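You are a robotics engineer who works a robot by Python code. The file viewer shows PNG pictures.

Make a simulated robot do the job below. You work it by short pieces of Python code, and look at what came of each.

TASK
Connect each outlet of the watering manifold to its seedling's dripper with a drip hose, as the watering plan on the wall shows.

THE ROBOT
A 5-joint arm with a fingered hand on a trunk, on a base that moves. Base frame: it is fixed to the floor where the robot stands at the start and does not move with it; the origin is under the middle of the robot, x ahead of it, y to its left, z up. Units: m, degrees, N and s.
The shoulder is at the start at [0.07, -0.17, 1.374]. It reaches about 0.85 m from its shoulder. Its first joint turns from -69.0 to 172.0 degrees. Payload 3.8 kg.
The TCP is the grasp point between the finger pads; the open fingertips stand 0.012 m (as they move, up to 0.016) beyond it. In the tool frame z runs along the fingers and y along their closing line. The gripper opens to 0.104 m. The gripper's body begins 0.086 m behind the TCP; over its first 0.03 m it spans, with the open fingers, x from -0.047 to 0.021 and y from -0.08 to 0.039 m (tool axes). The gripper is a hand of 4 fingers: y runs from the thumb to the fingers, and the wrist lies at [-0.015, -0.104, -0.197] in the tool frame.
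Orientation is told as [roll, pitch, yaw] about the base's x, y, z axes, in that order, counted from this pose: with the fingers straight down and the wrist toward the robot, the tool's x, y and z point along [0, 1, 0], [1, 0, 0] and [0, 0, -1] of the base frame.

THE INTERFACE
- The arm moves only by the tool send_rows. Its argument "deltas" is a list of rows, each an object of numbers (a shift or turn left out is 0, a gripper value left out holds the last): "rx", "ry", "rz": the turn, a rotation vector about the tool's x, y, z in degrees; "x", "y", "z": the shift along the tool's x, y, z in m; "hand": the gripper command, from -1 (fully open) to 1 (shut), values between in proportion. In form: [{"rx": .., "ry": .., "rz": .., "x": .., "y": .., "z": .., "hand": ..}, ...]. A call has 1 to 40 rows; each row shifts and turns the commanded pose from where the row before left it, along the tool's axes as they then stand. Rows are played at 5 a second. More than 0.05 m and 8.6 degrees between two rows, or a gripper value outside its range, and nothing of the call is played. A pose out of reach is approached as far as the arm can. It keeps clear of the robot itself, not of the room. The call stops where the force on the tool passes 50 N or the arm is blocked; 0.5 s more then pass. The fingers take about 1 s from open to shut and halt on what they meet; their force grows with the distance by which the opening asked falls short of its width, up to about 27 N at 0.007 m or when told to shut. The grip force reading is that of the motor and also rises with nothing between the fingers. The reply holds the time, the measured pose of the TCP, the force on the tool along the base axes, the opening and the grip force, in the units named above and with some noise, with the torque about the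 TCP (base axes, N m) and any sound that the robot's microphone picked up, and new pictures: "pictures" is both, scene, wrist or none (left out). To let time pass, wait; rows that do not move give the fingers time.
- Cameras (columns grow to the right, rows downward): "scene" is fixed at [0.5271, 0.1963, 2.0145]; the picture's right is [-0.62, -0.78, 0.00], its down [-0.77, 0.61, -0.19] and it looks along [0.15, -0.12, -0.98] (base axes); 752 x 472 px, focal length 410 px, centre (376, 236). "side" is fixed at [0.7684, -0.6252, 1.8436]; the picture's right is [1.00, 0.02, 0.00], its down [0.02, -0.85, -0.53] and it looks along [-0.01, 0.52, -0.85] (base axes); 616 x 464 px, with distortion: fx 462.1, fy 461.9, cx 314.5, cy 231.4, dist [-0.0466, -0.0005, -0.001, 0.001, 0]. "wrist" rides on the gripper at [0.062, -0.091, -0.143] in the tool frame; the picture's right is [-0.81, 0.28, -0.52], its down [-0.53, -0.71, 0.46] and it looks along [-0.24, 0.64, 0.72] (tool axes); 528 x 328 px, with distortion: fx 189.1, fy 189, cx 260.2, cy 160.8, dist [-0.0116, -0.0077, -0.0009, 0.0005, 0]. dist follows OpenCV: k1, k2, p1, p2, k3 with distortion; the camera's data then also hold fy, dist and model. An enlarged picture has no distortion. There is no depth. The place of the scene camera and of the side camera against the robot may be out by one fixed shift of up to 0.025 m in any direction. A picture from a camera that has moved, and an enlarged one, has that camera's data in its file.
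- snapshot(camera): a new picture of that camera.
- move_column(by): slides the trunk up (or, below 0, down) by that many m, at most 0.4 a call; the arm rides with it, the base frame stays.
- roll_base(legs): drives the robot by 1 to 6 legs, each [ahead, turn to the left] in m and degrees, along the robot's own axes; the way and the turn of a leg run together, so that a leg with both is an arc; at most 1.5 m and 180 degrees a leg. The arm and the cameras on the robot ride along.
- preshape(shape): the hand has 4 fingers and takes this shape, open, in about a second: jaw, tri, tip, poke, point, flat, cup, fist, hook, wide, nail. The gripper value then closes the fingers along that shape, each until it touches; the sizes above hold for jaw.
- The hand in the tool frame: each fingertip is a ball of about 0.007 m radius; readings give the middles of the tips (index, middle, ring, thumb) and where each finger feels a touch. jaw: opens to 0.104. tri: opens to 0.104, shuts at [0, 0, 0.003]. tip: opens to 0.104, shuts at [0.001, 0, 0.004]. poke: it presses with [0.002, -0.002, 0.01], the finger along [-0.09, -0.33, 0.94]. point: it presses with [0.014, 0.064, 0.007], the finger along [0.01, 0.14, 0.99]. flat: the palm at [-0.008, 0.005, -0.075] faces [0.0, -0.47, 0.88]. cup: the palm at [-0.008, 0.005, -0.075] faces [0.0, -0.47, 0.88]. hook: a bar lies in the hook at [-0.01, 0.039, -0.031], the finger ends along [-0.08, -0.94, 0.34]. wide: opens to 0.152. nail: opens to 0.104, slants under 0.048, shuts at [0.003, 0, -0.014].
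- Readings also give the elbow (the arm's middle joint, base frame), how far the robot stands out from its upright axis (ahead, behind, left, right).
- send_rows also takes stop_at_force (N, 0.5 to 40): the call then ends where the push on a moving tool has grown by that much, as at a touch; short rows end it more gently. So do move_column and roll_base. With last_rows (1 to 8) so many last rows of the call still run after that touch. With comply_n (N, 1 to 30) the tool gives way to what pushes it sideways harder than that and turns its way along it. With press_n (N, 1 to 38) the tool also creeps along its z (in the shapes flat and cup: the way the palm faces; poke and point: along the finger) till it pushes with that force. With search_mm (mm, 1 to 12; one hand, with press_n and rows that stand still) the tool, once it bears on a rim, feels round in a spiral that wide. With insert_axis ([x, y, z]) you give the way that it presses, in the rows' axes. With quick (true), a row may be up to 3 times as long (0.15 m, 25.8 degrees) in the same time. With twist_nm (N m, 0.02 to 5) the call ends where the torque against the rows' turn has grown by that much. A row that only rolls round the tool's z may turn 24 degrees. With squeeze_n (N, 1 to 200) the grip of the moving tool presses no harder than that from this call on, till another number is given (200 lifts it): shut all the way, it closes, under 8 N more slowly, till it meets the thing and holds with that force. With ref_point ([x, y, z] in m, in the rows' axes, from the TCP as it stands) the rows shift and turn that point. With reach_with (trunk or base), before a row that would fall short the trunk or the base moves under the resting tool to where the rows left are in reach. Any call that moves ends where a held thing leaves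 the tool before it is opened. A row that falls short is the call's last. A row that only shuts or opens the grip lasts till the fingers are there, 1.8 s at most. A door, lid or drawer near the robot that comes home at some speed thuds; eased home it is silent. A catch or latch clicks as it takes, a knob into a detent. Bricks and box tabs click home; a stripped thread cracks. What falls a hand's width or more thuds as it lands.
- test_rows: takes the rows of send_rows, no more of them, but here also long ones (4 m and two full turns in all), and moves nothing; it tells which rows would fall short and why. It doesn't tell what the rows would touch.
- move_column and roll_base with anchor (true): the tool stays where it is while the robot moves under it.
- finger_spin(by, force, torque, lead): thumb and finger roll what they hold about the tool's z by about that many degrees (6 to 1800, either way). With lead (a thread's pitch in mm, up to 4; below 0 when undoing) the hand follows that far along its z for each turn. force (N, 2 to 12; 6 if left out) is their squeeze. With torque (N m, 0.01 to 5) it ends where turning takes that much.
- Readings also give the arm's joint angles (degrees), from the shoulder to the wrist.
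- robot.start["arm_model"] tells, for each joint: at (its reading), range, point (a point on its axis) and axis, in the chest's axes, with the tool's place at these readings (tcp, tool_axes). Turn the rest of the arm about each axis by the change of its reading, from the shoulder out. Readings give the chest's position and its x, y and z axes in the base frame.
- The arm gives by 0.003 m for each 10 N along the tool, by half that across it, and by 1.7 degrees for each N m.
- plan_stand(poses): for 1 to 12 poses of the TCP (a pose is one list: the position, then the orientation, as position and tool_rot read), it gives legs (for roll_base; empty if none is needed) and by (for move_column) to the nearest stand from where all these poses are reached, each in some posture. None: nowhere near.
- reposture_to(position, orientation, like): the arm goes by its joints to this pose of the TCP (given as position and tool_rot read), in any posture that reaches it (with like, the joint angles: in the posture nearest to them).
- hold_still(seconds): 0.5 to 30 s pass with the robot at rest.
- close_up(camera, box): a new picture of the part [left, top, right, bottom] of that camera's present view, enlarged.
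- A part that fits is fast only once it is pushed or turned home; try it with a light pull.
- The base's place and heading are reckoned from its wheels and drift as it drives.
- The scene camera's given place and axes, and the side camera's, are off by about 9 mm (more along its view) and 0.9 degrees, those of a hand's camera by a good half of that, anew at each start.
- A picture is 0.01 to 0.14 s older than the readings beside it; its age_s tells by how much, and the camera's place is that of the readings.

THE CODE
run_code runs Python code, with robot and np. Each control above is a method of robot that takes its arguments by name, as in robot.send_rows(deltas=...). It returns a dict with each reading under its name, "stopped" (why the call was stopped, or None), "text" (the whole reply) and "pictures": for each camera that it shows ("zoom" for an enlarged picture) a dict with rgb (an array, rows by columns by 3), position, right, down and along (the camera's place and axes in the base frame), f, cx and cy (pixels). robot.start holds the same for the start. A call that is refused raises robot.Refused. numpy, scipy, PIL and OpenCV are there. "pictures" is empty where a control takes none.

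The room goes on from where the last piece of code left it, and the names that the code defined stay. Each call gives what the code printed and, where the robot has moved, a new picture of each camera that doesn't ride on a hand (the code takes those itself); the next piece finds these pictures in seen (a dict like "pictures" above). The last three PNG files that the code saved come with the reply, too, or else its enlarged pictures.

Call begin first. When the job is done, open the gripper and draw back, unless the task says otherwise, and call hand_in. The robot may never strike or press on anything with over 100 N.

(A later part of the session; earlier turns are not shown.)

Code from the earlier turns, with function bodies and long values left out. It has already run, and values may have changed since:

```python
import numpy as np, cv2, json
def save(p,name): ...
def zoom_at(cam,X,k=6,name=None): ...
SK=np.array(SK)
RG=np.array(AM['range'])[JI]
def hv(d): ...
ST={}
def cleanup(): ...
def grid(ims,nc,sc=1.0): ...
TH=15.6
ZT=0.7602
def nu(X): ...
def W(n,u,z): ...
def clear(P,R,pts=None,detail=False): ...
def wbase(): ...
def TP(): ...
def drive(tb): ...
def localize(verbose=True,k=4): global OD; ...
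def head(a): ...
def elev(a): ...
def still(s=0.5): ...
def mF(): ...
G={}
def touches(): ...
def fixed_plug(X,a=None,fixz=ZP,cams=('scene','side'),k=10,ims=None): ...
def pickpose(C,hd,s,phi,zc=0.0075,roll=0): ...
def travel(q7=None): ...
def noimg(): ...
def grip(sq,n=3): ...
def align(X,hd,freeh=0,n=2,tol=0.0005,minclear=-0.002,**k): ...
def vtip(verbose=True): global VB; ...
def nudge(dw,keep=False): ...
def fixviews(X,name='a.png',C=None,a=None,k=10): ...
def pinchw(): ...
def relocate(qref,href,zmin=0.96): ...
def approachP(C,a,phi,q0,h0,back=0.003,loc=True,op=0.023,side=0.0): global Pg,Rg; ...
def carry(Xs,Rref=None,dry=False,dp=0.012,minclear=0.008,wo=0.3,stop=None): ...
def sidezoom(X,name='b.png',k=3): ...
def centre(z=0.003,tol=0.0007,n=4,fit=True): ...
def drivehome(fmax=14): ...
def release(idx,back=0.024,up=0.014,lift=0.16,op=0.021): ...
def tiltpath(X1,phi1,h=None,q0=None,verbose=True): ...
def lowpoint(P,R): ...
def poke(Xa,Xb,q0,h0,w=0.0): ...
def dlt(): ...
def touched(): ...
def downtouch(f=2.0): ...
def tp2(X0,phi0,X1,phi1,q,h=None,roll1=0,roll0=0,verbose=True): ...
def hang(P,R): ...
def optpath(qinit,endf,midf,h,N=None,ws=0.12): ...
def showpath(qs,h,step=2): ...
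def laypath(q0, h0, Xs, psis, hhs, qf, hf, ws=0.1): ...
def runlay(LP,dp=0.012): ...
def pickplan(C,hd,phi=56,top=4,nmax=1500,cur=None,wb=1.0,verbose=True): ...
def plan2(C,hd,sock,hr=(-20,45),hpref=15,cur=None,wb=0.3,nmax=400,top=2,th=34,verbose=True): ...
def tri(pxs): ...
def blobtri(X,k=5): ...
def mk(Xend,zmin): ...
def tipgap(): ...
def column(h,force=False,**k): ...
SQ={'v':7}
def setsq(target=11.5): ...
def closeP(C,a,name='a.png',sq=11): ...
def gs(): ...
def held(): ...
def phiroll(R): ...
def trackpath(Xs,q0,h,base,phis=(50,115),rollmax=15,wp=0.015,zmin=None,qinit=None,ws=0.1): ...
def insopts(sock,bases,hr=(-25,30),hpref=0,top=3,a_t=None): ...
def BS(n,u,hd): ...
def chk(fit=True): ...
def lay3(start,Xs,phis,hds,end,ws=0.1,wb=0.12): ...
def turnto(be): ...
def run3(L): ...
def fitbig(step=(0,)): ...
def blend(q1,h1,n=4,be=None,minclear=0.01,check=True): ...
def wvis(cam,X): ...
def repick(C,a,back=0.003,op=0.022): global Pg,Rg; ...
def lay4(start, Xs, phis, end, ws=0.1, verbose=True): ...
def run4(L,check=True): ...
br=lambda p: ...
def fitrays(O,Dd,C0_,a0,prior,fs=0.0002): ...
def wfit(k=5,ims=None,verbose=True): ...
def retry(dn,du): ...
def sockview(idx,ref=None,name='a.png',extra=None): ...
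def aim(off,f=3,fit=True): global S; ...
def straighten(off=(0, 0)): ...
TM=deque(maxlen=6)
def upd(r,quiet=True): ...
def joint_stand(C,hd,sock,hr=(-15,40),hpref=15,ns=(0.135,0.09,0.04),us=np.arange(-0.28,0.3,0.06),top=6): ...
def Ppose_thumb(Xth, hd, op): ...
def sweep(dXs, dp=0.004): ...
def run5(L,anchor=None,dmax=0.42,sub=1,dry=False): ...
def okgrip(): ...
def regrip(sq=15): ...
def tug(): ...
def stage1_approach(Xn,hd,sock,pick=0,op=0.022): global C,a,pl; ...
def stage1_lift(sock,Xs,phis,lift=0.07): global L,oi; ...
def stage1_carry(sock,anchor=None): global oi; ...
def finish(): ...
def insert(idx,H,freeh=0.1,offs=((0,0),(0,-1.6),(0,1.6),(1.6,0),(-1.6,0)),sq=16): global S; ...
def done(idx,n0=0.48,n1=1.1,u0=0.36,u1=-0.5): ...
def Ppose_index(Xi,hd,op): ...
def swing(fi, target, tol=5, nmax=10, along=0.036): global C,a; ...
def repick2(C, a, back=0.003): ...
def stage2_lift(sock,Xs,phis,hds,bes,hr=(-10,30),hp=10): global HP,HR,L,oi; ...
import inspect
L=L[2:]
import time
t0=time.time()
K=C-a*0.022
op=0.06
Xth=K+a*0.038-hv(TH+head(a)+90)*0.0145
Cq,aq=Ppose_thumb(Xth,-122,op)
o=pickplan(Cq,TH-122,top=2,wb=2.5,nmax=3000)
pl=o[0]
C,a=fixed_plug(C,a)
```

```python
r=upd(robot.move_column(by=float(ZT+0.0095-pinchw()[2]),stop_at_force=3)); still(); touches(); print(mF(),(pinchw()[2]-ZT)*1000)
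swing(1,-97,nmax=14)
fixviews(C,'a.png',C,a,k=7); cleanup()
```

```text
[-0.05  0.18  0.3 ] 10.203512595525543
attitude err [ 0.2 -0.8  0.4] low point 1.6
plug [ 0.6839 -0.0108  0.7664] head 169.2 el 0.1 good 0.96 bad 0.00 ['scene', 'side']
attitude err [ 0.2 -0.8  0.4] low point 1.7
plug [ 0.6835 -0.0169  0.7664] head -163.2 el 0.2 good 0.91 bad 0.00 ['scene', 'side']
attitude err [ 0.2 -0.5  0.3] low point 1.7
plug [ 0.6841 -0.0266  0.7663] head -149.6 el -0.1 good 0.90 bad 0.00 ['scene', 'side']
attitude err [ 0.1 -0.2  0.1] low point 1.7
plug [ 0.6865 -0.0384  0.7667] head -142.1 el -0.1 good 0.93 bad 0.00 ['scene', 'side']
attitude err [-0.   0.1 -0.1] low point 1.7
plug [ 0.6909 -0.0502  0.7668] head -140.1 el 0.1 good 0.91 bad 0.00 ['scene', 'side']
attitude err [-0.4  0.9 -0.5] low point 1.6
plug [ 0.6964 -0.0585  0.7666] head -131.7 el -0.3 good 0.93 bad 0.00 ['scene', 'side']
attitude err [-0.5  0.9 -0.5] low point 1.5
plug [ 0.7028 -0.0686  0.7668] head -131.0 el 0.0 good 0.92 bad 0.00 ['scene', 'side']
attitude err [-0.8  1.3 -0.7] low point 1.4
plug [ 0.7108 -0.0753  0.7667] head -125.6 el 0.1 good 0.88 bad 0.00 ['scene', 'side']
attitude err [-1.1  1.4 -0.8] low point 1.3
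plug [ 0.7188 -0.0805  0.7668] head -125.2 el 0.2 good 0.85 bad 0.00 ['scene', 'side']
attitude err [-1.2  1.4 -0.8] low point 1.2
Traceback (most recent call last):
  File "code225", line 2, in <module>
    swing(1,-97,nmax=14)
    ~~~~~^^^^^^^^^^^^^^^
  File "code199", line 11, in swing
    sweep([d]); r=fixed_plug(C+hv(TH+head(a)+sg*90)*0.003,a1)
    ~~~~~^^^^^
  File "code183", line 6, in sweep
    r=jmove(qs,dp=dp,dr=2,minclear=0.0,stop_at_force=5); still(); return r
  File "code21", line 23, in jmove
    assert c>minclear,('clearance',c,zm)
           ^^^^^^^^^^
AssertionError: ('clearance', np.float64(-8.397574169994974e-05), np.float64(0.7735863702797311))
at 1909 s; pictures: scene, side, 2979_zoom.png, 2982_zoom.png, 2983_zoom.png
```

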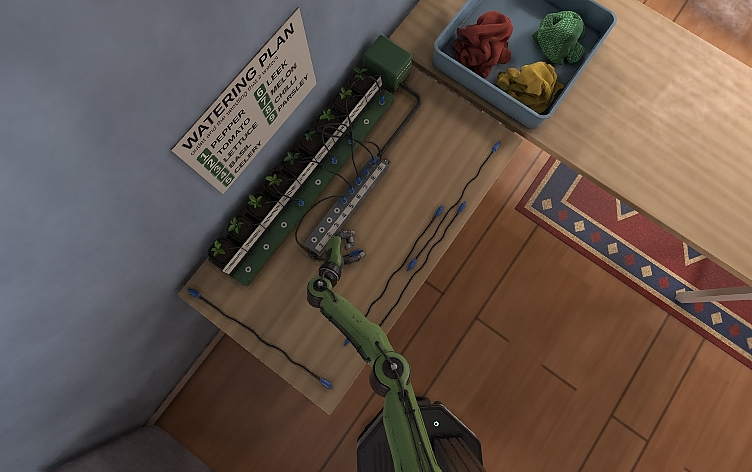

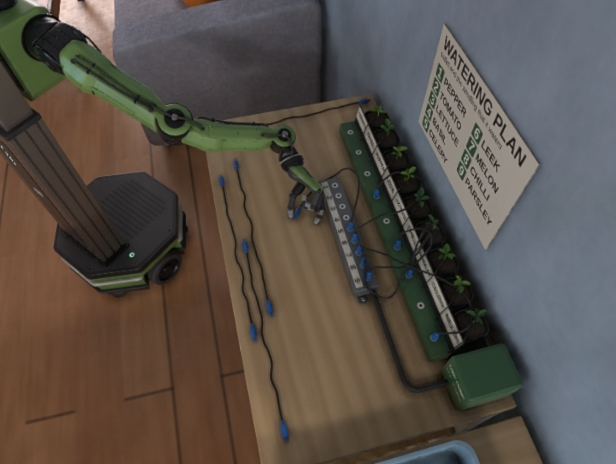

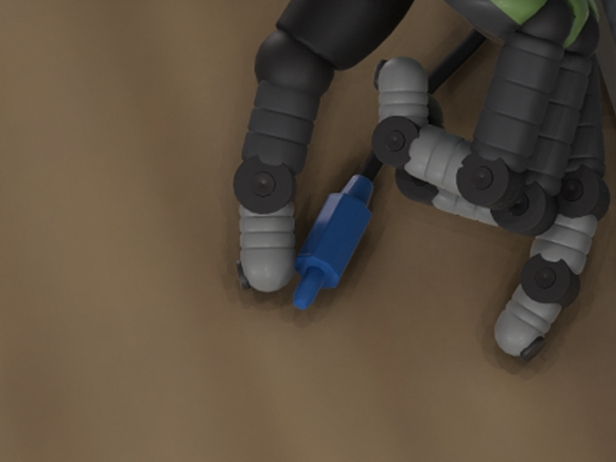

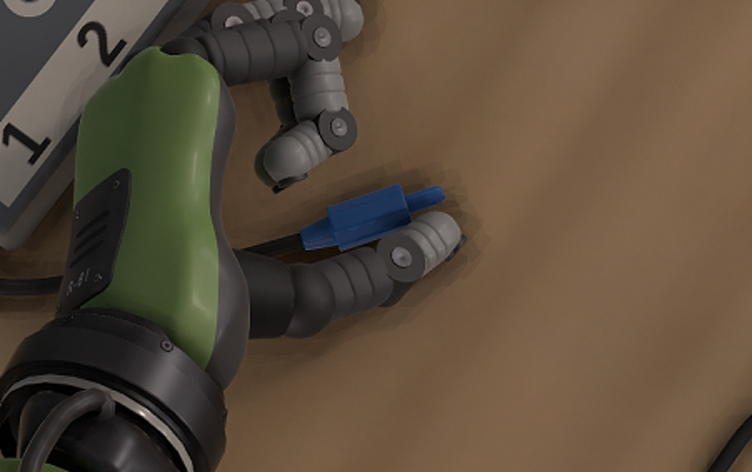

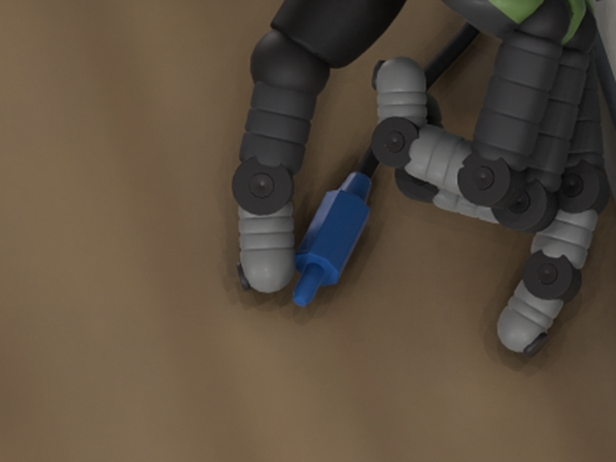

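```python
print(nu(C).round(3),head(a),nu(pinchw()).round(3))
for hd in (-125,-118,-110):
    print(hd); o=joint_stand(C,hd,16,us=np.arange(-0.2,0.2,0.04),ns=(0.06,0.1,0.135),top=4)
    P_,R_=pickpose(C,TH+hd,-1,56); print('hand clear',clear(P_,R_,None,True))
noimg()
```

```text
[ 0.719 -0.081  0.767] -125.15744432949278 [ 0.734 -0.105  0.769]
-125
cost 2.10 n,u 0.100 -0.04 pick hd 78 h 1.30 q [  9.  45.  27. -92.  61.] | hd 25 H 11 h 0.99 q [ 56.  49.  46. -67.  84.]
cost 2.17 n,u 0.100 -0.08 pick hd 80 h 1.31 q [ 10.  43.  27. -94.  64.] | hd 25 H 13 h 0.99 q [ 53.  46.  53. -72.  85.]
cost 2.51 n,u 0.100 0.00 pick hd 76 h 1.32 q [  7.  43.  27. -89.  63.] | hd 25 H 10 h 0.99 q [ 61.  51.  36. -61.  80.]
cost 2.53 n,u 0.135 -0.08 pick hd 81 h 1.33 q [ 10.  40.  26. -93.  68.] | hd 18 H 15 h 1.03 q [ 47.  39.  63. -72.  85.]
hand clear (np.float64(0.005693229786226354), (np.int64(3), np.int64(3)))
-118
cost 1.81 n,u 0.060 -0.12 pick hd 85 h 1.25 q [ 13.  49.  26. -94.  56.] | hd 32 H 16 h 0.99 q [ 57.  50.  43. -66.  84.]
cost 1.96 n,u 0.100 -0.12 pick hd 86 h 1.30 q [ 10.  44.  27. -93.  62.] | hd 25 H 16 h 0.99 q [ 51.  44.  59. -75.  85.]
cost 2.04 n,u 0.135 -0.16 pick hd 88 h 1.31 q [ 11.  42.  25. -94.  65.] | hd 25 H 15 h 1.03 q [ 39.  43.  74. -82.  94.]
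cost 2.09 n,u 0.060 -0.08 pick hd 83 h 1.26 q [ 10.  48.  29. -93.  57.] | hd 32 H 15 h 0.99 q [ 61.  52.  34. -60.  81.]
hand clear (np.float64(0.0063283847807721425), (np.int64(0), np.int64(0)))
-110
cost 1.69 n,u 0.060 -0.20 pick hd 93 h 1.25 q [ 13.  49.  26. -94.  56.] | hd 39 H 12 h 0.99 q [ 47.  54.  55. -77.  96.]
cost 1.76 n,u 0.060 -0.16 pick hd 90 h 1.26 q [ 10.  50.  27. -90.  55.] | hd 39 H 9 h 0.99 q [ 48.  56.  50. -75.  97.]
cost 1.84 n,u 0.100 -0.20 pick hd 93 h 1.30 q [  9.  45.  27. -92.  61.] | hd 32 H 15 h 1.03 q [ 40.  47.  68. -80.  97.]
cost 1.91 n,u 0.060 -0.12 pick hd 88 h 1.28 q [  7.  47.  27. -88.  58.] | hd 32 H 16 h 0.99 q [ 57.  50.  43. -66.  84.]
hand clear (np.float64(0.0063283847807721425), (np.int64(0), np.int64(0)))
at 1909 s; pictures: z.png
```

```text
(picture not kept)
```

```python
sweep([hv(TH+head(a)-90)*0.004]); column(ST['h']+0.12); column(1.42); travel()
C,a=fixed_plug(C,a)
o=joint_stand(C,head(a),16,us=(-0.09,-0.07,-0.05,-0.03),ns=(0.07,0.085,0.1),top=4); pl=o[0]
drive(pl['base']); TM.clear()
approachP(C,a,56,pl['q'],pl['h'],back=0.004,op=0.022)
C,a=fixed_plug(C,a); fixviews(C,'a.png',C,a); cleanup()
```

```text
attitude err [ 0.4 -0.6  0.3] low point 0.9
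plug [ 0.7164 -0.0786  0.7665] head -133.9 el 0.3 good 0.96 bad 0.00 ['scene', 'side']
Traceback (most recent call last):
  File "code227", line 3, in <module>
    o=joint_stand(C,head(a),16,us=(-0.09,-0.07,-0.05,-0.03),ns=(0.07,0.085,0.1),top=4); pl=o[0]
                                                                                           ~^^^
IndexError: list index out of range
at 1923 s; pictures: scene, side, 2991_zoom.png, 2992_zoom.png
```

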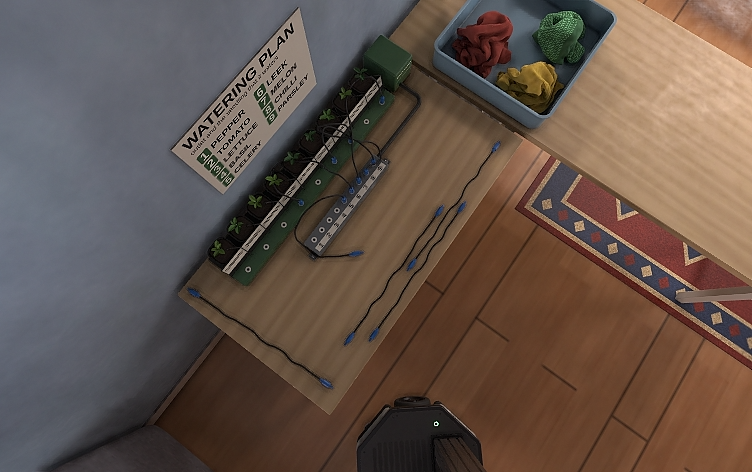

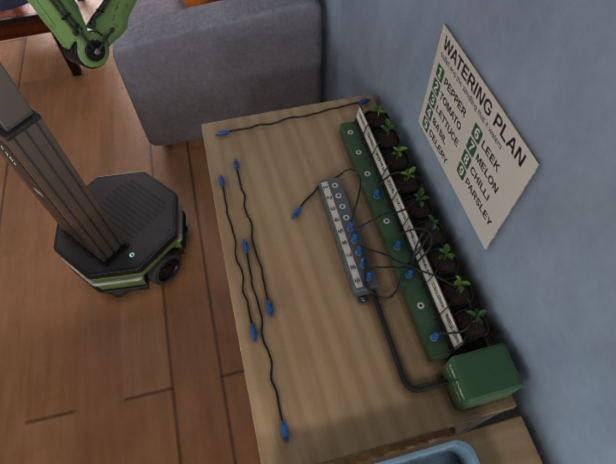

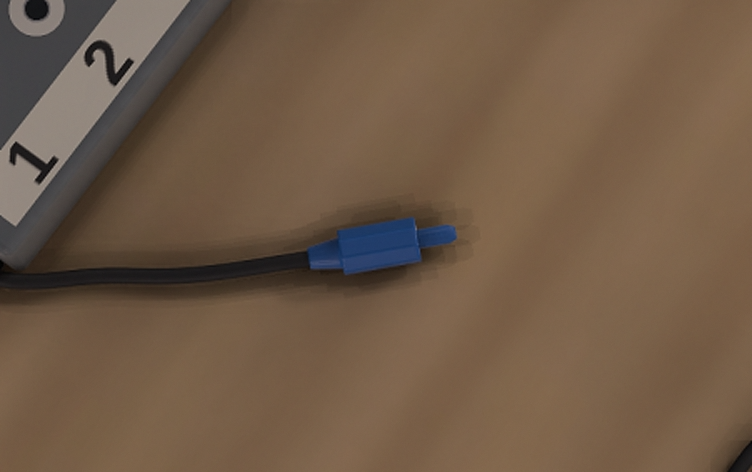

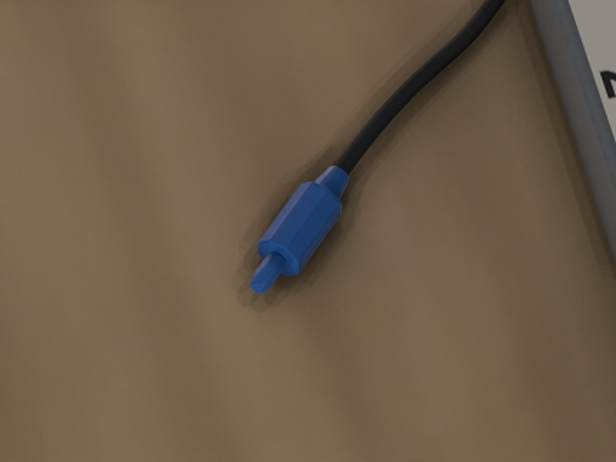

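```python
for hd in (head(a),head(a)+4):
    print(hd); o=joint_stand(C,hd,16,us=np.arange(-0.04,0.16,0.02),ns=(0.06,0.08,0.1,0.12,0.138),top=5)
print(RG); noimg()
```

```text
-133.87175332162658
cost 2.32 n,u 0.120 0.00 pick hd 72 h 1.31 q [ 11.  42.  25. -94.  65.] | hd 18 H 13 h 0.99 q [ 60.  43.  43. -64.  77.]
cost 2.46 n,u 0.120 0.02 pick hd 71 h 1.31 q [ 10.  43.  27. -94.  64.] | hd 18 H 12 h 0.99 q [ 63.  44.  37. -60.  75.]
cost 2.48 n,u 0.120 0.04 pick hd 70 h 1.30 q [ 10.  44.  27. -93.  62.] | hd 25 H 5 h 0.99 q [ 60.  54.  35. -61.  83.]
cost 2.71 n,u 0.138 0.00 pick hd 73 h 1.33 q [ 10.  40.  26. -93.  68.] | hd 11 H 16 h 0.99 q [ 61.  36.  47. -65.  72.]
cost 2.79 n,u 0.138 0.02 pick hd 73 h 1.33 q [ 10.  40.  26. -93.  68.] | hd 11 H 15 h 0.99 q [ 63.  37.  42. -62.  71.]
-129.87175332162658
cost 2.18 n,u 0.120 -0.04 pick hd 76 h 1.31 q [ 11.  42.  25. -94.  65.] | hd 18 H 14 h 0.99 q [ 56.  41.  52. -69.  79.]
cost 2.24 n,u 0.120 -0.02 pick hd 75 h 1.31 q [ 10.  43.  27. -94.  64.] | hd 18 H 13 h 0.99 q [ 58.  42.  48. -67.  78.]
cost 2.30 n,u 0.100 -0.04 pick hd 76 h 1.31 q [ 11.  42.  25. -94.  65.] | hd 25 H 11 h 0.99 q [ 56.  49.  46. -67.  84.]
cost 2.34 n,u 0.120 0.00 pick hd 75 h 1.31 q [ 10.  43.  27. -94.  64.] | hd 18 H 13 h 0.99 q [ 60.  43.  43. -64.  77.]
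cost 2.38 n,u 0.100 0.00 pick hd 74 h 1.30 q [ 10.  44.  27. -93.  62.] | hd 25 H 10 h 0.99 q [ 61.  51.  36. -61.  80.]
[[ -66.  170.]
 [ -16.  147.]
 [   2.  144.]
 [-115.  115.]
 [-172.  172.]]
at 1923 s; pictures: z.png
```

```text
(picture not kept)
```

```python
o=joint_stand(C,head(a),16,us=(-0.01,0.0),ns=(0.115,0.12),top=3); pl=o[0]
drive(pl['base']); TM.clear()
approachP(C,a,56,pl['q'],pl['h'],back=0.004,op=0.022)
C,a=fixed_plug(C,a); fixviews(C,'a.png',C,a); print(nu([*wbase()[:2],0]),wbase()[2]-TH); cleanup()
```

```text
cost 2.32 n,u 0.120 0.00 pick hd 72 h 1.31 q [ 11.  42.  25. -94.  65.] | hd 18 H 13 h 0.99 q [ 60.  43.  43. -64.  77.]
cost 2.37 n,u 0.115 0.00 pick hd 72 h 1.31 q [ 11.  42.  25. -94.  65.] | hd 18 H 14 h 0.99 q [ 62.  43.  40. -62.  75.]
legs [[0.0, 60.453], [-0.428, 0.0], [0.0, -27.581]]
pick q [  11.   43.   33. -101.   64.] h 1.291 rot err (tool) [ 0.  0. -0.] clear (np.float64(0.0025657355626273783), (np.int64(3), np.int64(3)))
look [ -2.  52.  58. -73.  63.] 8
low path 0.08784730173228726 0.9490287324498351
loc 8 of 8 shift [0.0029 0.0099 0.6348] rms 0.29 pose fix [0.0013 0.0035 0.3775] [ 0.0147 -0.0042 -0.0003] OD [0.0019 0.006  2.2114]
over: err [ 0.2 -0.9 17.9] rot [-0.  -0.1 -0.1] F [-0.4 -0.1 -0.2]
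plug [ 0.7165 -0.0787  0.7666] head -133.8 el 0.1 good 0.89 bad 0.00 ['scene', 'side']
[0.1192 0.0065 0.    ] 72.252660055661
at 1949 s; pictures: scene, side, a.png
```

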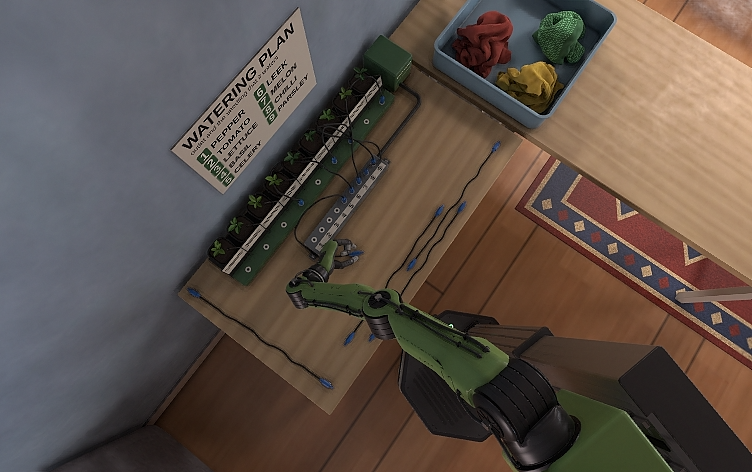

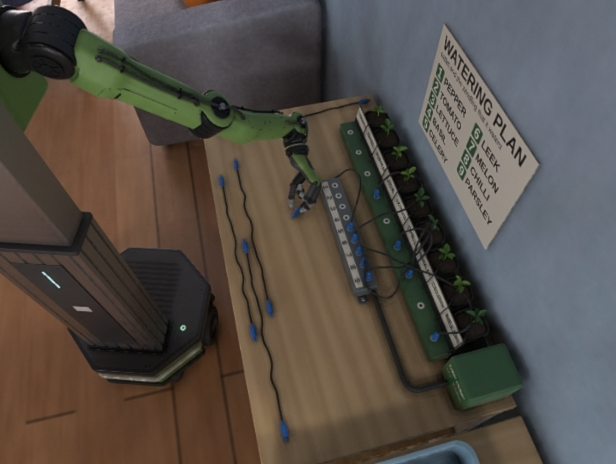

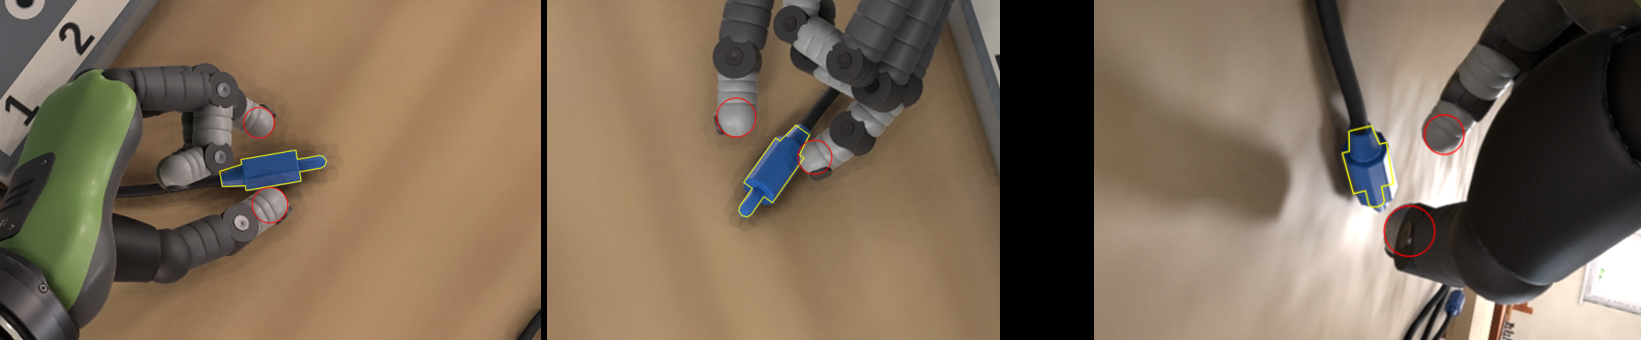

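```python
stage2_lift(16,[W(.70,-.08,.93),W(.70,-.15,1.03),W(.78,-.30,1.06),W(.88,-.41,.99)],[50,38,14,-14],[-138,-145,-156,-166],range(9,31,3)); run5(L,4,dry=True)
```

```text
down: pinch h 7.2 F [-0.3 -0.3  1.1] stop
touch [None, None, None, ([3.5, -21.2, 11.6], 'z 0.3')]
touch [([1.4, 8.6, 5.5], 'z 5.7'), None, None, ([0.0, -7.0, 1.5], 'z 9.1')]
g 3.4 F [-0.22  0.21  0.72]
hand c [-1.6  0.6  7.1] ay 0.011 theta -34.1 good 0.39 bad 0.00 | el 0.2 head -133 | g 3.4 delta idx -1.3 th 1.0 along -4.7
hand c [-2.   0.3  6.9] ay 0.006 theta -36.9 good 0.38 bad 0.00 | el 3.3 head -134 | g 3.1 delta idx -1.5 th 0.8 along -4.8
squeeze asked 26.3 got 11.8 w 9.3 tips dx 1.4 dz 0.9
hand c [-1.7 -0.   7.2] ay 0.018 theta -37.7 good 0.38 bad 0.00 | el 4.1 head -133 | g 11.8 delta idx -0.2 th 1.4 along -4.0
touch [([0.0, 7.0, 4.0], 'z 12.5'), None, None, ([-0.2, -7.0, 3.1], 'z 13.1')]
delta 0.6
True tips d [ 1.4 22.3  0.9] w 9.3 g 11.8
hand c [-1.4  0.1  6.4] ay 0.020 theta -38.2 good 0.38 bad 0.00 | el 4.4 head -133 | g 11.3 delta idx -0.5 th -0.4 along -3.4
tips d [-0.1 22.8  0.3] w 9.7 g 11.3 [ 0.72  -0.078  0.821]
   cost 0.78 base n,u [0.119 0.006] hd 21 | H 9 h 0.97 q [ 59.  48.  45. -67.  83.] cond 0.20 clear 0.017
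   cost 0.80 base n,u [0.119 0.006] hd 21 | H 9 h 1.00 q [ 56.  47.  44. -64.  86.] cond 0.19 clear 0.017
   cost 0.83 base n,u [0.119 0.006] hd 21 | H 9 h 1.03 q [ 53.  47.  42. -60.  88.] cond 0.19 clear 0.017
[  24.   41.   22. -102.   61.] h 1.45 beta 64 X [ 0.702 -0.079  0.932] phi 56 roll -8 plug head -146 el 4 clear 0.147
[  37.   45.   12. -106.   57.] h 1.48 beta 54 X [ 0.707 -0.152  1.027] phi 57 roll -13 plug head -163 el 4 clear 0.181
[ 42.  52.  23. -97.  63.] h 1.46 beta 42 X [ 0.783 -0.301  1.062] phi 31 roll -8 plug head -172 el -21 clear 0.174
[ 51.  54.  36. -83.  72.] h 1.27 beta 31 X [ 0.88  -0.41   0.993] phi -6 roll -3 plug head -174 el -58 clear 0.115
[ 59.  48.  45. -67.  83.] h 1.02 beta 21 X [ 0.942 -0.442  0.86 ] phi -38 roll -1 plug head 42 el -90 clear 0.020
1 [((1, 2, 0), np.float64(0.197), np.float64(0.125))]
1 [((1, 2, 0), np.float64(0.23), np.float64(0.17))]
1 [((0, 1, 2), np.float64(0.264), np.float64(0.147))]
1 [((1, 2, 0), np.float64(0.287), np.float64(0.056))]
1 [((0, 2, 1), np.float64(0.407), np.float64(0.02))]
at 1958 s; pictures: scene, side, a.png
```

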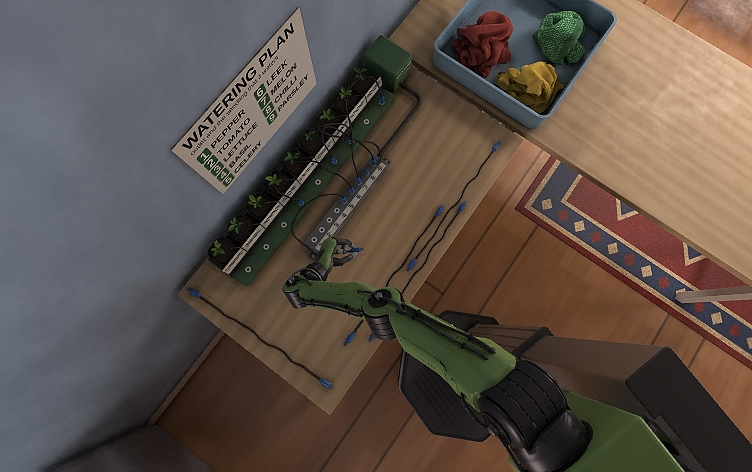

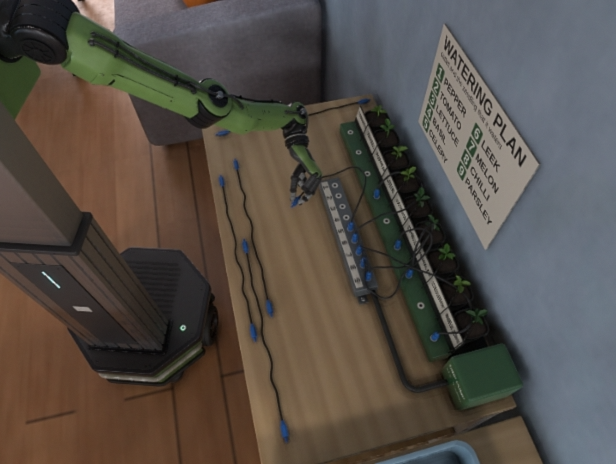

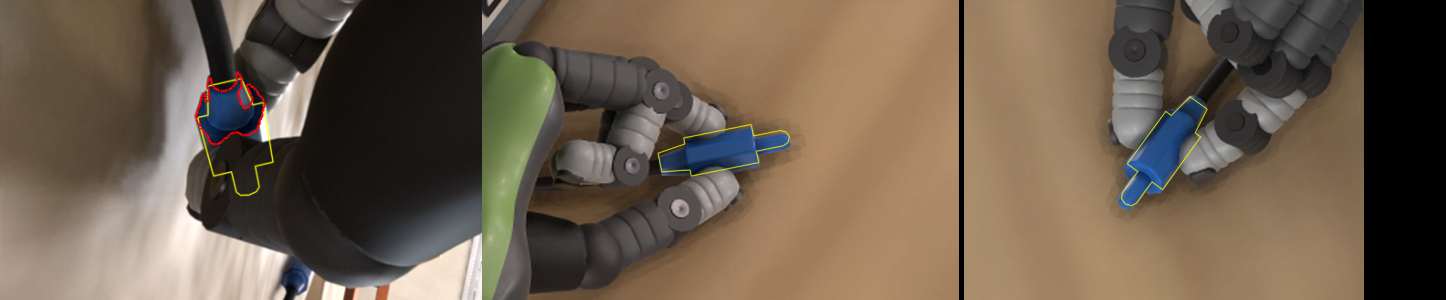

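```python
def mid(a_,b_,t=0.5): return tuple(a_[i]+(b_[i]-a_[i])*t for i in range(3))
L=[L[0],L[1],L[2],mid(L[2],L[3],0.33),mid(L[2],L[3],0.66),L[3],mid(L[3],L[4],0.33),mid(L[3],L[4],0.66),L[4]]
run5(L,4,dry=True)
run5(L[:3],4); still(0.5); fitbig((0,-12))
P,R=TP(); Cw=P+R@G['c']; aw=R@G['a']; fixviews(Cw,'a.png',Cw,aw,k=7); cleanup()
```

```text
1 [((1, 2, 0), np.float64(0.197), np.float64(0.125))]
1 [((1, 2, 0), np.float64(0.23), np.float64(0.17))]
1 [((0, 1, 2), np.float64(0.264), np.float64(0.147))]
1 [((1, 0, 2), np.float64(0.251), np.float64(0.146))]
1 [((1, 0, 2), np.float64(0.26), np.float64(0.119))]
1 [((1, 2, 0), np.float64(0.287), np.float64(0.115))]
1 [((1, 2, 0), np.float64(0.281), np.float64(0.084))]
1 [((1, 2, 0), np.float64(0.283), np.float64(0.047))]
1 [((1, 2, 0), np.float64(0.296), np.float64(0.019))]
tips d [ 0.7 23.2  1.1] w 9.7 g 11.9 [ 0.701 -0.078  0.928]
tips d [ 0.7 23.2  1.1] w 9.9 g 12.0 [ 0.705 -0.149  1.024]
tips d [ 1.5 22.5  0.8] w 10.1 g 12.3 [ 0.781 -0.3    1.059]
hand c [-0.1  0.1  5.6] ay 0.019 theta -34.7 good 0.46 bad 0.00 | el -24.6 head -172 | g 11.8 delta idx -0.3 th 1.4 along -2.0
at 1973 s; pictures: scene, side, a.png
```

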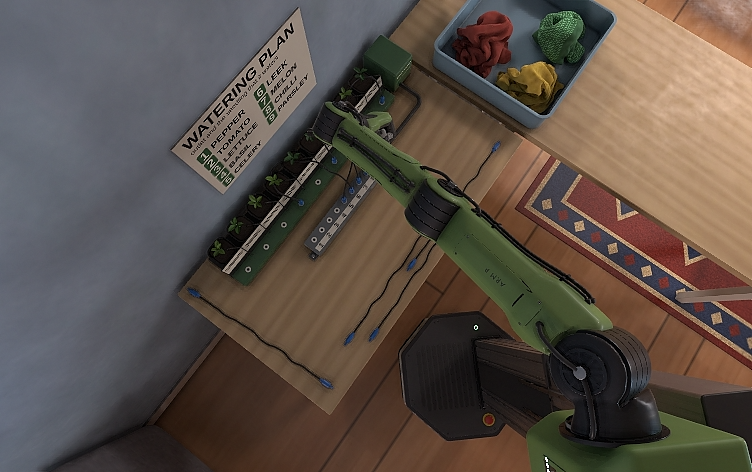

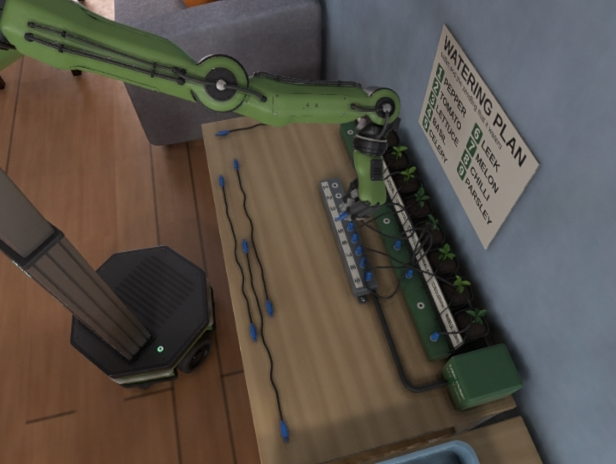

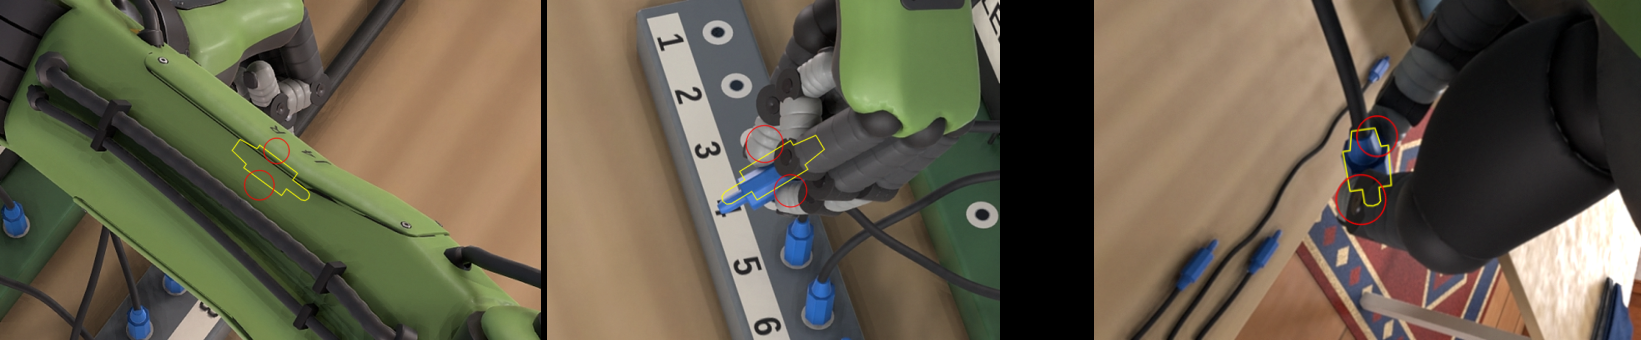

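```python
L=L[3:]; HR,HP=(-10,30),11
stage1_carry(16,anchor=4); print(mF())
```

```text
tips d [ 0.2 23.4  1.5] w 9.3 g 11.6 [ 0.821 -0.33   1.025]
tips d [-1.  22.7  1.2] w 9.6 g 11.8 [ 0.854 -0.368  1.004]
tips d [ 1.  21.9  1.2] w 10.1 g 11.9 [ 0.881 -0.411  0.989]
tips d [ 0.8 23.2  1.2] w 10.1 g 11.2 [ 0.906 -0.42   0.937]
hand c [-0.4  0.3  5.4] ay 0.046 theta -39.4 good 0.56 bad 0.00 | el -67.0 head -171 | g 11.2 delta idx -0.5 th 0.8 along -2.4
tips d [ 1.3 24.1  2.1] w 10.1 g 11.6 [ 0.927 -0.43   0.892]
hand c [-0.3  0.3  5.8] ay 0.023 theta -40.9 good 0.48 bad 0.00 | el -76.1 head -174 | g 11.2 delta idx -0.1 th 1.2 along -2.6
   cost 0.74 base n,u [0.118 0.006] hd 18 | H 10 h 0.97 q [ 59.  44.  46. -65.  83.] cond 0.20 clear 0.015
   cost 0.76 base n,u [0.118 0.006] hd 18 | H 10 h 1.00 q [ 56.  44.  45. -61.  86.] cond 0.20 clear 0.016
tips d [ 1.1 22.7  1.2] w 9.9 g 12.9 [ 0.944 -0.442  0.852]
hand c [-1.  -0.1  5.9] ay 0.011 theta -41.7 good 0.44 bad 0.00 | el -88.6 head 151 | g 13.2 delta idx -0.3 th 1.4 along -3.1
no rings
hand c [-1.  -0.1  5.8] ay 0.009 theta -41.9 good 0.42 bad 0.00 | el -88.4 head 151 | g 13.2 delta idx -0.3 th 1.4 along -3.1
[0.08 0.13 0.  ]
at 2001 s; pictures: scene, side, a.png
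```

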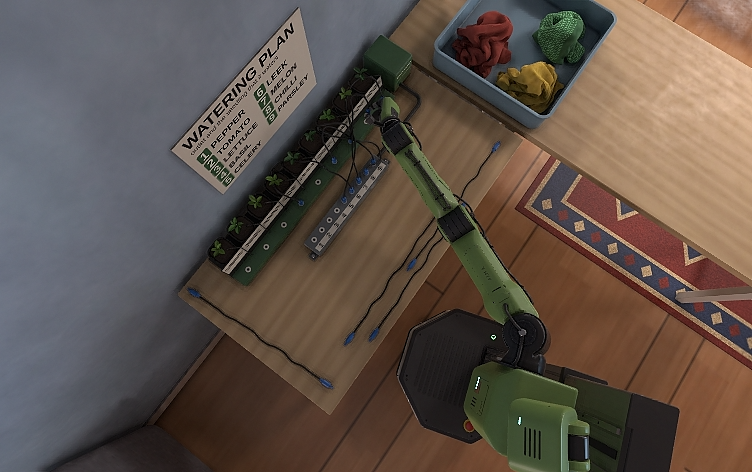

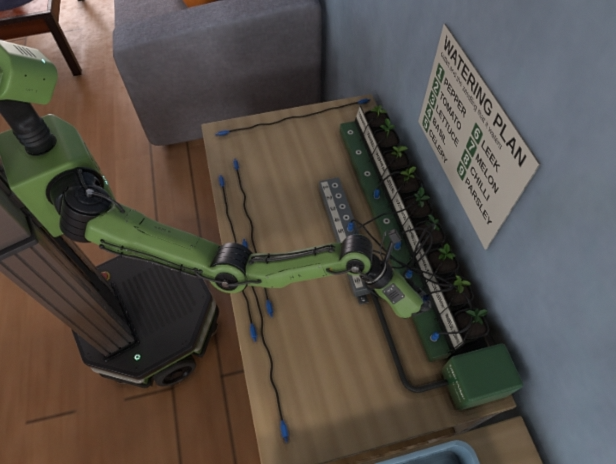

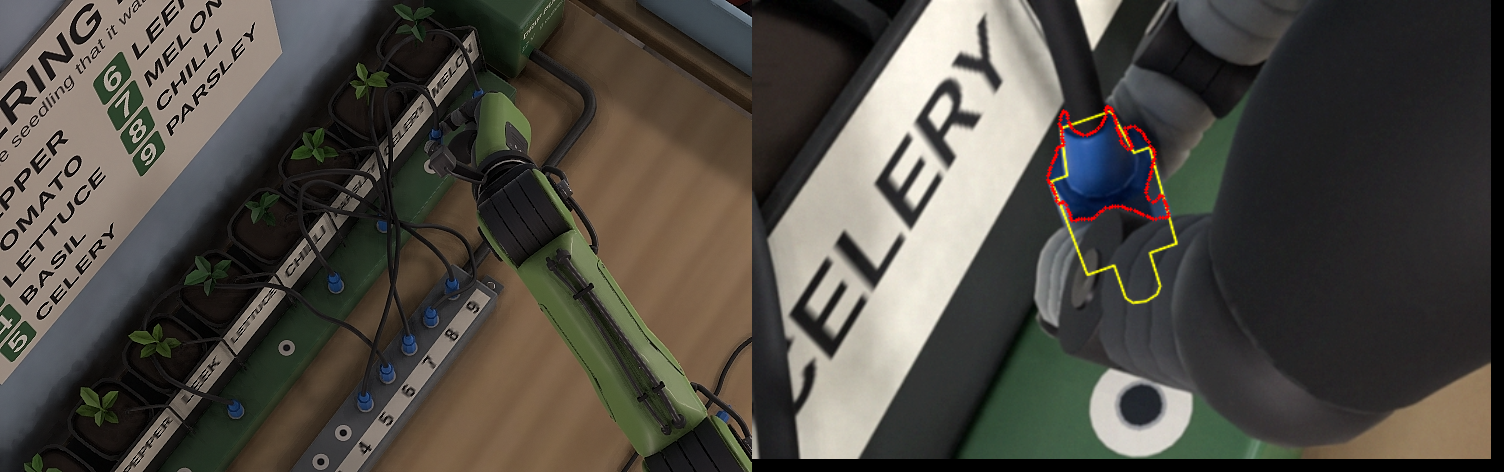

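```python
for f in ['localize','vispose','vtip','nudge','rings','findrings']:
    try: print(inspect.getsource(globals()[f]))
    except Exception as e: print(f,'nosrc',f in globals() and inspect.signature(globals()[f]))
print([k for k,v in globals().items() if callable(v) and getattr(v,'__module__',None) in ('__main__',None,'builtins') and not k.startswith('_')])
p=robot.snapshot(camera='wrist')['pictures']['wrist']; save(cv2.resize(p['rgb'],None,fx=2.4,fy=2.4,interpolation=cv2.INTER_CUBIC),'a.png'); cleanup()
```

```text
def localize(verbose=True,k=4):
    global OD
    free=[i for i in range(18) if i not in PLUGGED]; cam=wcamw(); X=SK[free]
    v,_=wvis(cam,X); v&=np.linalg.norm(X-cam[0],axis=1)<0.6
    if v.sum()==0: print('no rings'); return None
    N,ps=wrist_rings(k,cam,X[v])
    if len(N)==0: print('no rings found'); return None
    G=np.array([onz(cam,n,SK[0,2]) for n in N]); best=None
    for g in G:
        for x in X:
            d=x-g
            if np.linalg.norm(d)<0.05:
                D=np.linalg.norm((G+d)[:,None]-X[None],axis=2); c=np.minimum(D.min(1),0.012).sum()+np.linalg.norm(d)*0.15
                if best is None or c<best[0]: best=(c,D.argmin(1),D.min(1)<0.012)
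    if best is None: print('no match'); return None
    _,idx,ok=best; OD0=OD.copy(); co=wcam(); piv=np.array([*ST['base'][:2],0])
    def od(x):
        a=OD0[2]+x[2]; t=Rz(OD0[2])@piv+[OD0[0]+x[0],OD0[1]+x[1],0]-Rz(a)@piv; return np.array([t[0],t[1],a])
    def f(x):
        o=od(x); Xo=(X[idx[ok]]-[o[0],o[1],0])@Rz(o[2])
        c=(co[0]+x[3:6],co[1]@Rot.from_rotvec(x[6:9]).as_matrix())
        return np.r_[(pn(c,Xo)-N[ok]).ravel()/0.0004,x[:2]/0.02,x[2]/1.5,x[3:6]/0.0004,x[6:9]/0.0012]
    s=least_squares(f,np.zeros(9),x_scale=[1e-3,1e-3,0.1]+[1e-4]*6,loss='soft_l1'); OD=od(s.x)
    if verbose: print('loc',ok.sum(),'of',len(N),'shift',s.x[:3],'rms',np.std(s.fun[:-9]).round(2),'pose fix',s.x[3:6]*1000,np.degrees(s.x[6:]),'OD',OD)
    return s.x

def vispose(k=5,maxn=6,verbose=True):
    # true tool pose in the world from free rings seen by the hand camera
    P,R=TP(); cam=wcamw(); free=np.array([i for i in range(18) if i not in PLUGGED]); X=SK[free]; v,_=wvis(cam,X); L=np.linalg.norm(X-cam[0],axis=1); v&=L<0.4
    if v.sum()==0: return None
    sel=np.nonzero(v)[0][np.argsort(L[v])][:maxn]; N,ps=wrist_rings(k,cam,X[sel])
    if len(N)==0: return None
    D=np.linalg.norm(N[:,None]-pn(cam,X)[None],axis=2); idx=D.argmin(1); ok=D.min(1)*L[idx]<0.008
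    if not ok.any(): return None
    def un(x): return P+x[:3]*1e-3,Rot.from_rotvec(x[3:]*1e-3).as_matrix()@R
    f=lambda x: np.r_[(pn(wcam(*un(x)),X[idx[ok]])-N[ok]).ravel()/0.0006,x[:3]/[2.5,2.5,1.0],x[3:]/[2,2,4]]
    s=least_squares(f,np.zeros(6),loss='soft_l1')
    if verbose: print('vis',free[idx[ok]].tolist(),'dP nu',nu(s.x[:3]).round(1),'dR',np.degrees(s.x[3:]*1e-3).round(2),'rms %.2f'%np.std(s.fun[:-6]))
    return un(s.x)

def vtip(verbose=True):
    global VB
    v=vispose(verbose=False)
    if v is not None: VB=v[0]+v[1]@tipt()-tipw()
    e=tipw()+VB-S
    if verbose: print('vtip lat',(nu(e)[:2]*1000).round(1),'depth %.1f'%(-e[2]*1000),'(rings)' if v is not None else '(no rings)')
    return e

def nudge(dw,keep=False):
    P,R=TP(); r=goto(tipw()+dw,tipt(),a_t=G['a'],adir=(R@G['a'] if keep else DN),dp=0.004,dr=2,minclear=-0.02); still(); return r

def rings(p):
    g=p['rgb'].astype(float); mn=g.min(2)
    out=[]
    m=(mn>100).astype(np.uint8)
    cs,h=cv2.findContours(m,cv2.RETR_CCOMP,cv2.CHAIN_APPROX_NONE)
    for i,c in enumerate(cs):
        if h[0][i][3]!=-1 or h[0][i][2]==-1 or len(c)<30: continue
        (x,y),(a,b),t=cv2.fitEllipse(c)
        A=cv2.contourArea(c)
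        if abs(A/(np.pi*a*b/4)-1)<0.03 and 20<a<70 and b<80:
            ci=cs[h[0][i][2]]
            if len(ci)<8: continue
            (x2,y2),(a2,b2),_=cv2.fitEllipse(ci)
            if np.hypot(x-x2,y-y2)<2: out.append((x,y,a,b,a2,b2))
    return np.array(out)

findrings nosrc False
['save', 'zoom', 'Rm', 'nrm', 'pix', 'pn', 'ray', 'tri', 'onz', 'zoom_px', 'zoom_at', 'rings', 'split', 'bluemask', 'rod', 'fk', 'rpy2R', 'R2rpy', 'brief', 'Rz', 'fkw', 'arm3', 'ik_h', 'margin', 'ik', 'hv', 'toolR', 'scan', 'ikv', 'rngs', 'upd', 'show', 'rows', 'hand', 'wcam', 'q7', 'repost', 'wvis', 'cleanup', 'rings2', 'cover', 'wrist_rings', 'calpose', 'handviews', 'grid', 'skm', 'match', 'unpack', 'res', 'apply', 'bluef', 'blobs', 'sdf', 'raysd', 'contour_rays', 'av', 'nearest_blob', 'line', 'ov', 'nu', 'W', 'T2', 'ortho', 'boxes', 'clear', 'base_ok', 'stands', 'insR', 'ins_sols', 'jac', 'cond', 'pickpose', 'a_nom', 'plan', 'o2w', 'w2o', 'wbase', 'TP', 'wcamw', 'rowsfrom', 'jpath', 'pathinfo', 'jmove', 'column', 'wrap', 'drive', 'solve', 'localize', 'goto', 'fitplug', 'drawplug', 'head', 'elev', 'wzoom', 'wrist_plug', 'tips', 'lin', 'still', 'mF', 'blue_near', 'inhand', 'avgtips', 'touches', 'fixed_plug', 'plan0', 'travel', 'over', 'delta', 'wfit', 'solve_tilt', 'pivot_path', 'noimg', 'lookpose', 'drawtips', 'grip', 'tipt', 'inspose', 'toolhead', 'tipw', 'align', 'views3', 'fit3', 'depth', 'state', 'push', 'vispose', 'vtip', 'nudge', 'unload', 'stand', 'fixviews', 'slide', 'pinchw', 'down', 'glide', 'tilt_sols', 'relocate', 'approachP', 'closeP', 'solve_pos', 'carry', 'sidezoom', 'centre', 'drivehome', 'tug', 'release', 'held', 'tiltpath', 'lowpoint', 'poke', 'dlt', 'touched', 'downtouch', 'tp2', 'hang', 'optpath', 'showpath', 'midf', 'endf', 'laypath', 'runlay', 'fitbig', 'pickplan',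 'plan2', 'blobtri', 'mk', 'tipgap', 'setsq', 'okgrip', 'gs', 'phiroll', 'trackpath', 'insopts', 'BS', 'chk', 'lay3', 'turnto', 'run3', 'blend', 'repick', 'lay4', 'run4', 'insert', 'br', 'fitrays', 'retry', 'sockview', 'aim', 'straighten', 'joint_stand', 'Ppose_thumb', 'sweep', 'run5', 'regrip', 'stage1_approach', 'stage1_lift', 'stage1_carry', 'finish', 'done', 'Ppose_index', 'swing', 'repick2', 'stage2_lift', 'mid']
at 2001 s; pictures: a.png
```

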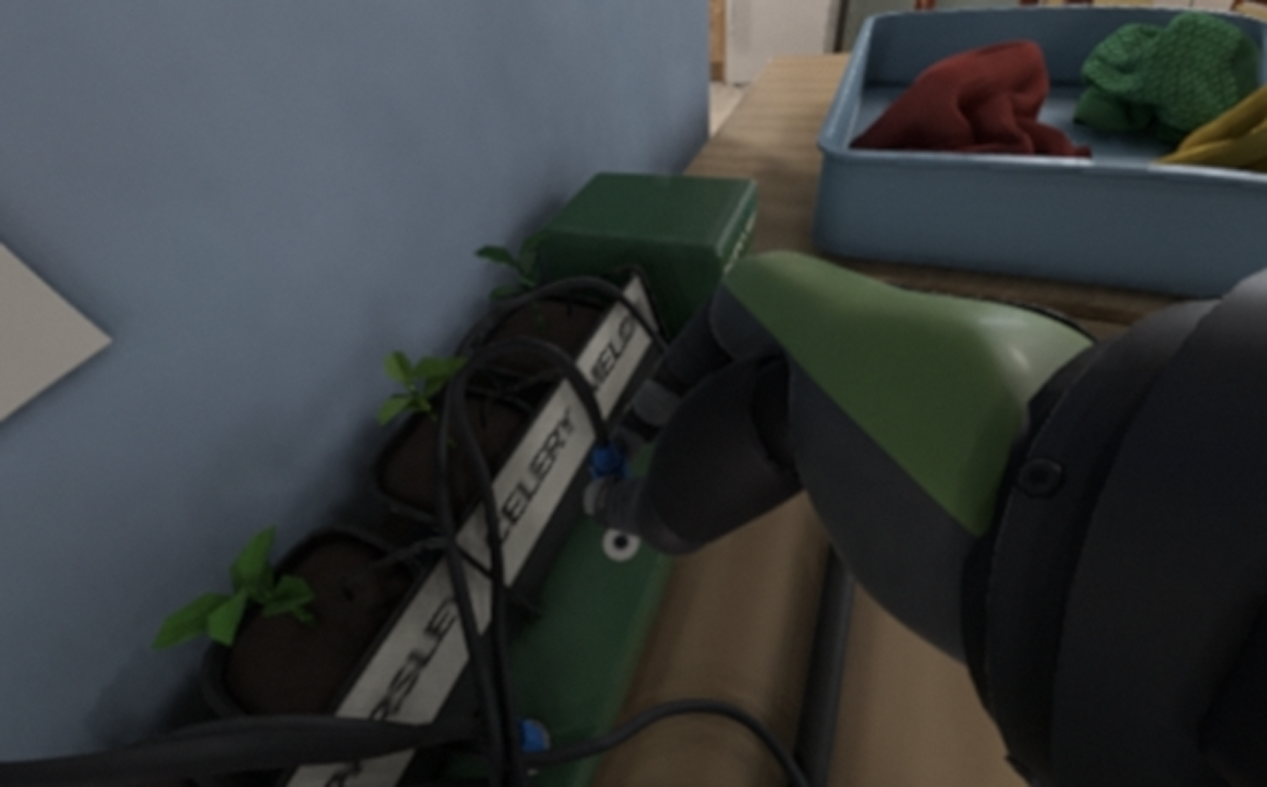

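```python
S=SK[16]
def hover(idx,H,z=0.046,sq=16):
    global S
    S=SK[idx]; wfit(); align(S+[0,0,z],H,freeh=0.1,n=1); assert okgrip(); localize(); SQ['v']=sq; grip(sq,2)
    cs=[]
    for i in range(3): still(); wfit(); cs.append((G['c'].copy(),G['a'].copy()))
    G['c']=np.mean([c for c,_ in cs],0); G['a']=np.mean([a for _,a in cs],0); G['a']/=np.linalg.norm(G['a'])
    for i in range(5):
        e=vtip(); tilt=90+elev(TP()[1]@G['a'])
        if np.hypot(e[0],e[1])<0.0005 and tilt<1.2: break
        nudge(-e*[1,1,0])
    print('tilt',tilt,gs()); return e
column(ST['h']+0.018); still(); localize()
e=hover(16,11,sq=19)
ims=[]; g0=(G['c'].copy(),G['a'].copy()); wfit(ims=ims); G['c'],G['a']=g0
save(grid([zoom_at('side',SK[16]+[0,0,0.03],10),cv2.resize(np.clip(ims[0]*1.4,0,255).astype(np.uint8),None,fx=1.4,fy=1.4)],2),'a.png'); cleanup()
```

```text
no rings
hand c [-1.2 -0.2  5.8] ay 0.020 theta -42.6 good 0.44 bad 0.00 | el -87.9 head 179 | g 13.3 delta idx -0.4 th 1.2 along -3.2
tip err [ 0.9 -0.9  1.2] tilt 0.4 H 9 q [ 60.1  45.   49.4 -66.7  83.8] h 1.0049 F [-0.38 -0.1  -0.11]
no rings
hand c [-2.  -0.3  6.5] ay 0.051 theta -46.0 good 0.47 bad 0.00 | el -86.4 head -137 | g 9.6 delta idx -1.3 th 1.1 along -4.4
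hand c [-1.8 -0.3  6.9] ay 0.034 theta -45.3 good 0.47 bad 0.00 | el -87.5 head -147 | g 9.8 delta idx 0.0 th 1.6 along -4.5
hand c [-1.6 -0.3  6.8] ay 0.033 theta -45.2 good 0.46 bad 0.00 | el -87.6 head -147 | g 9.6 delta idx -0.0 th 1.5 along -4.2
vtip lat [ 0.3 -0.6] depth -46.2 (no rings)
vtip lat [0.2 0.2] depth -45.3 (no rings)
tilt 0.3940065255564207 tips d [ 0.7 22.6  0.6] w 9.3 g 9.9
hand c [-1.5 -0.5  6.2] ay 0.028 theta -44.8 good 0.45 bad 0.00 | el -89.4 head 73 | g 9.9 delta idx -0.1 th 0.8 along -3.3
at 2009 s; pictures: scene, side, a.png
```

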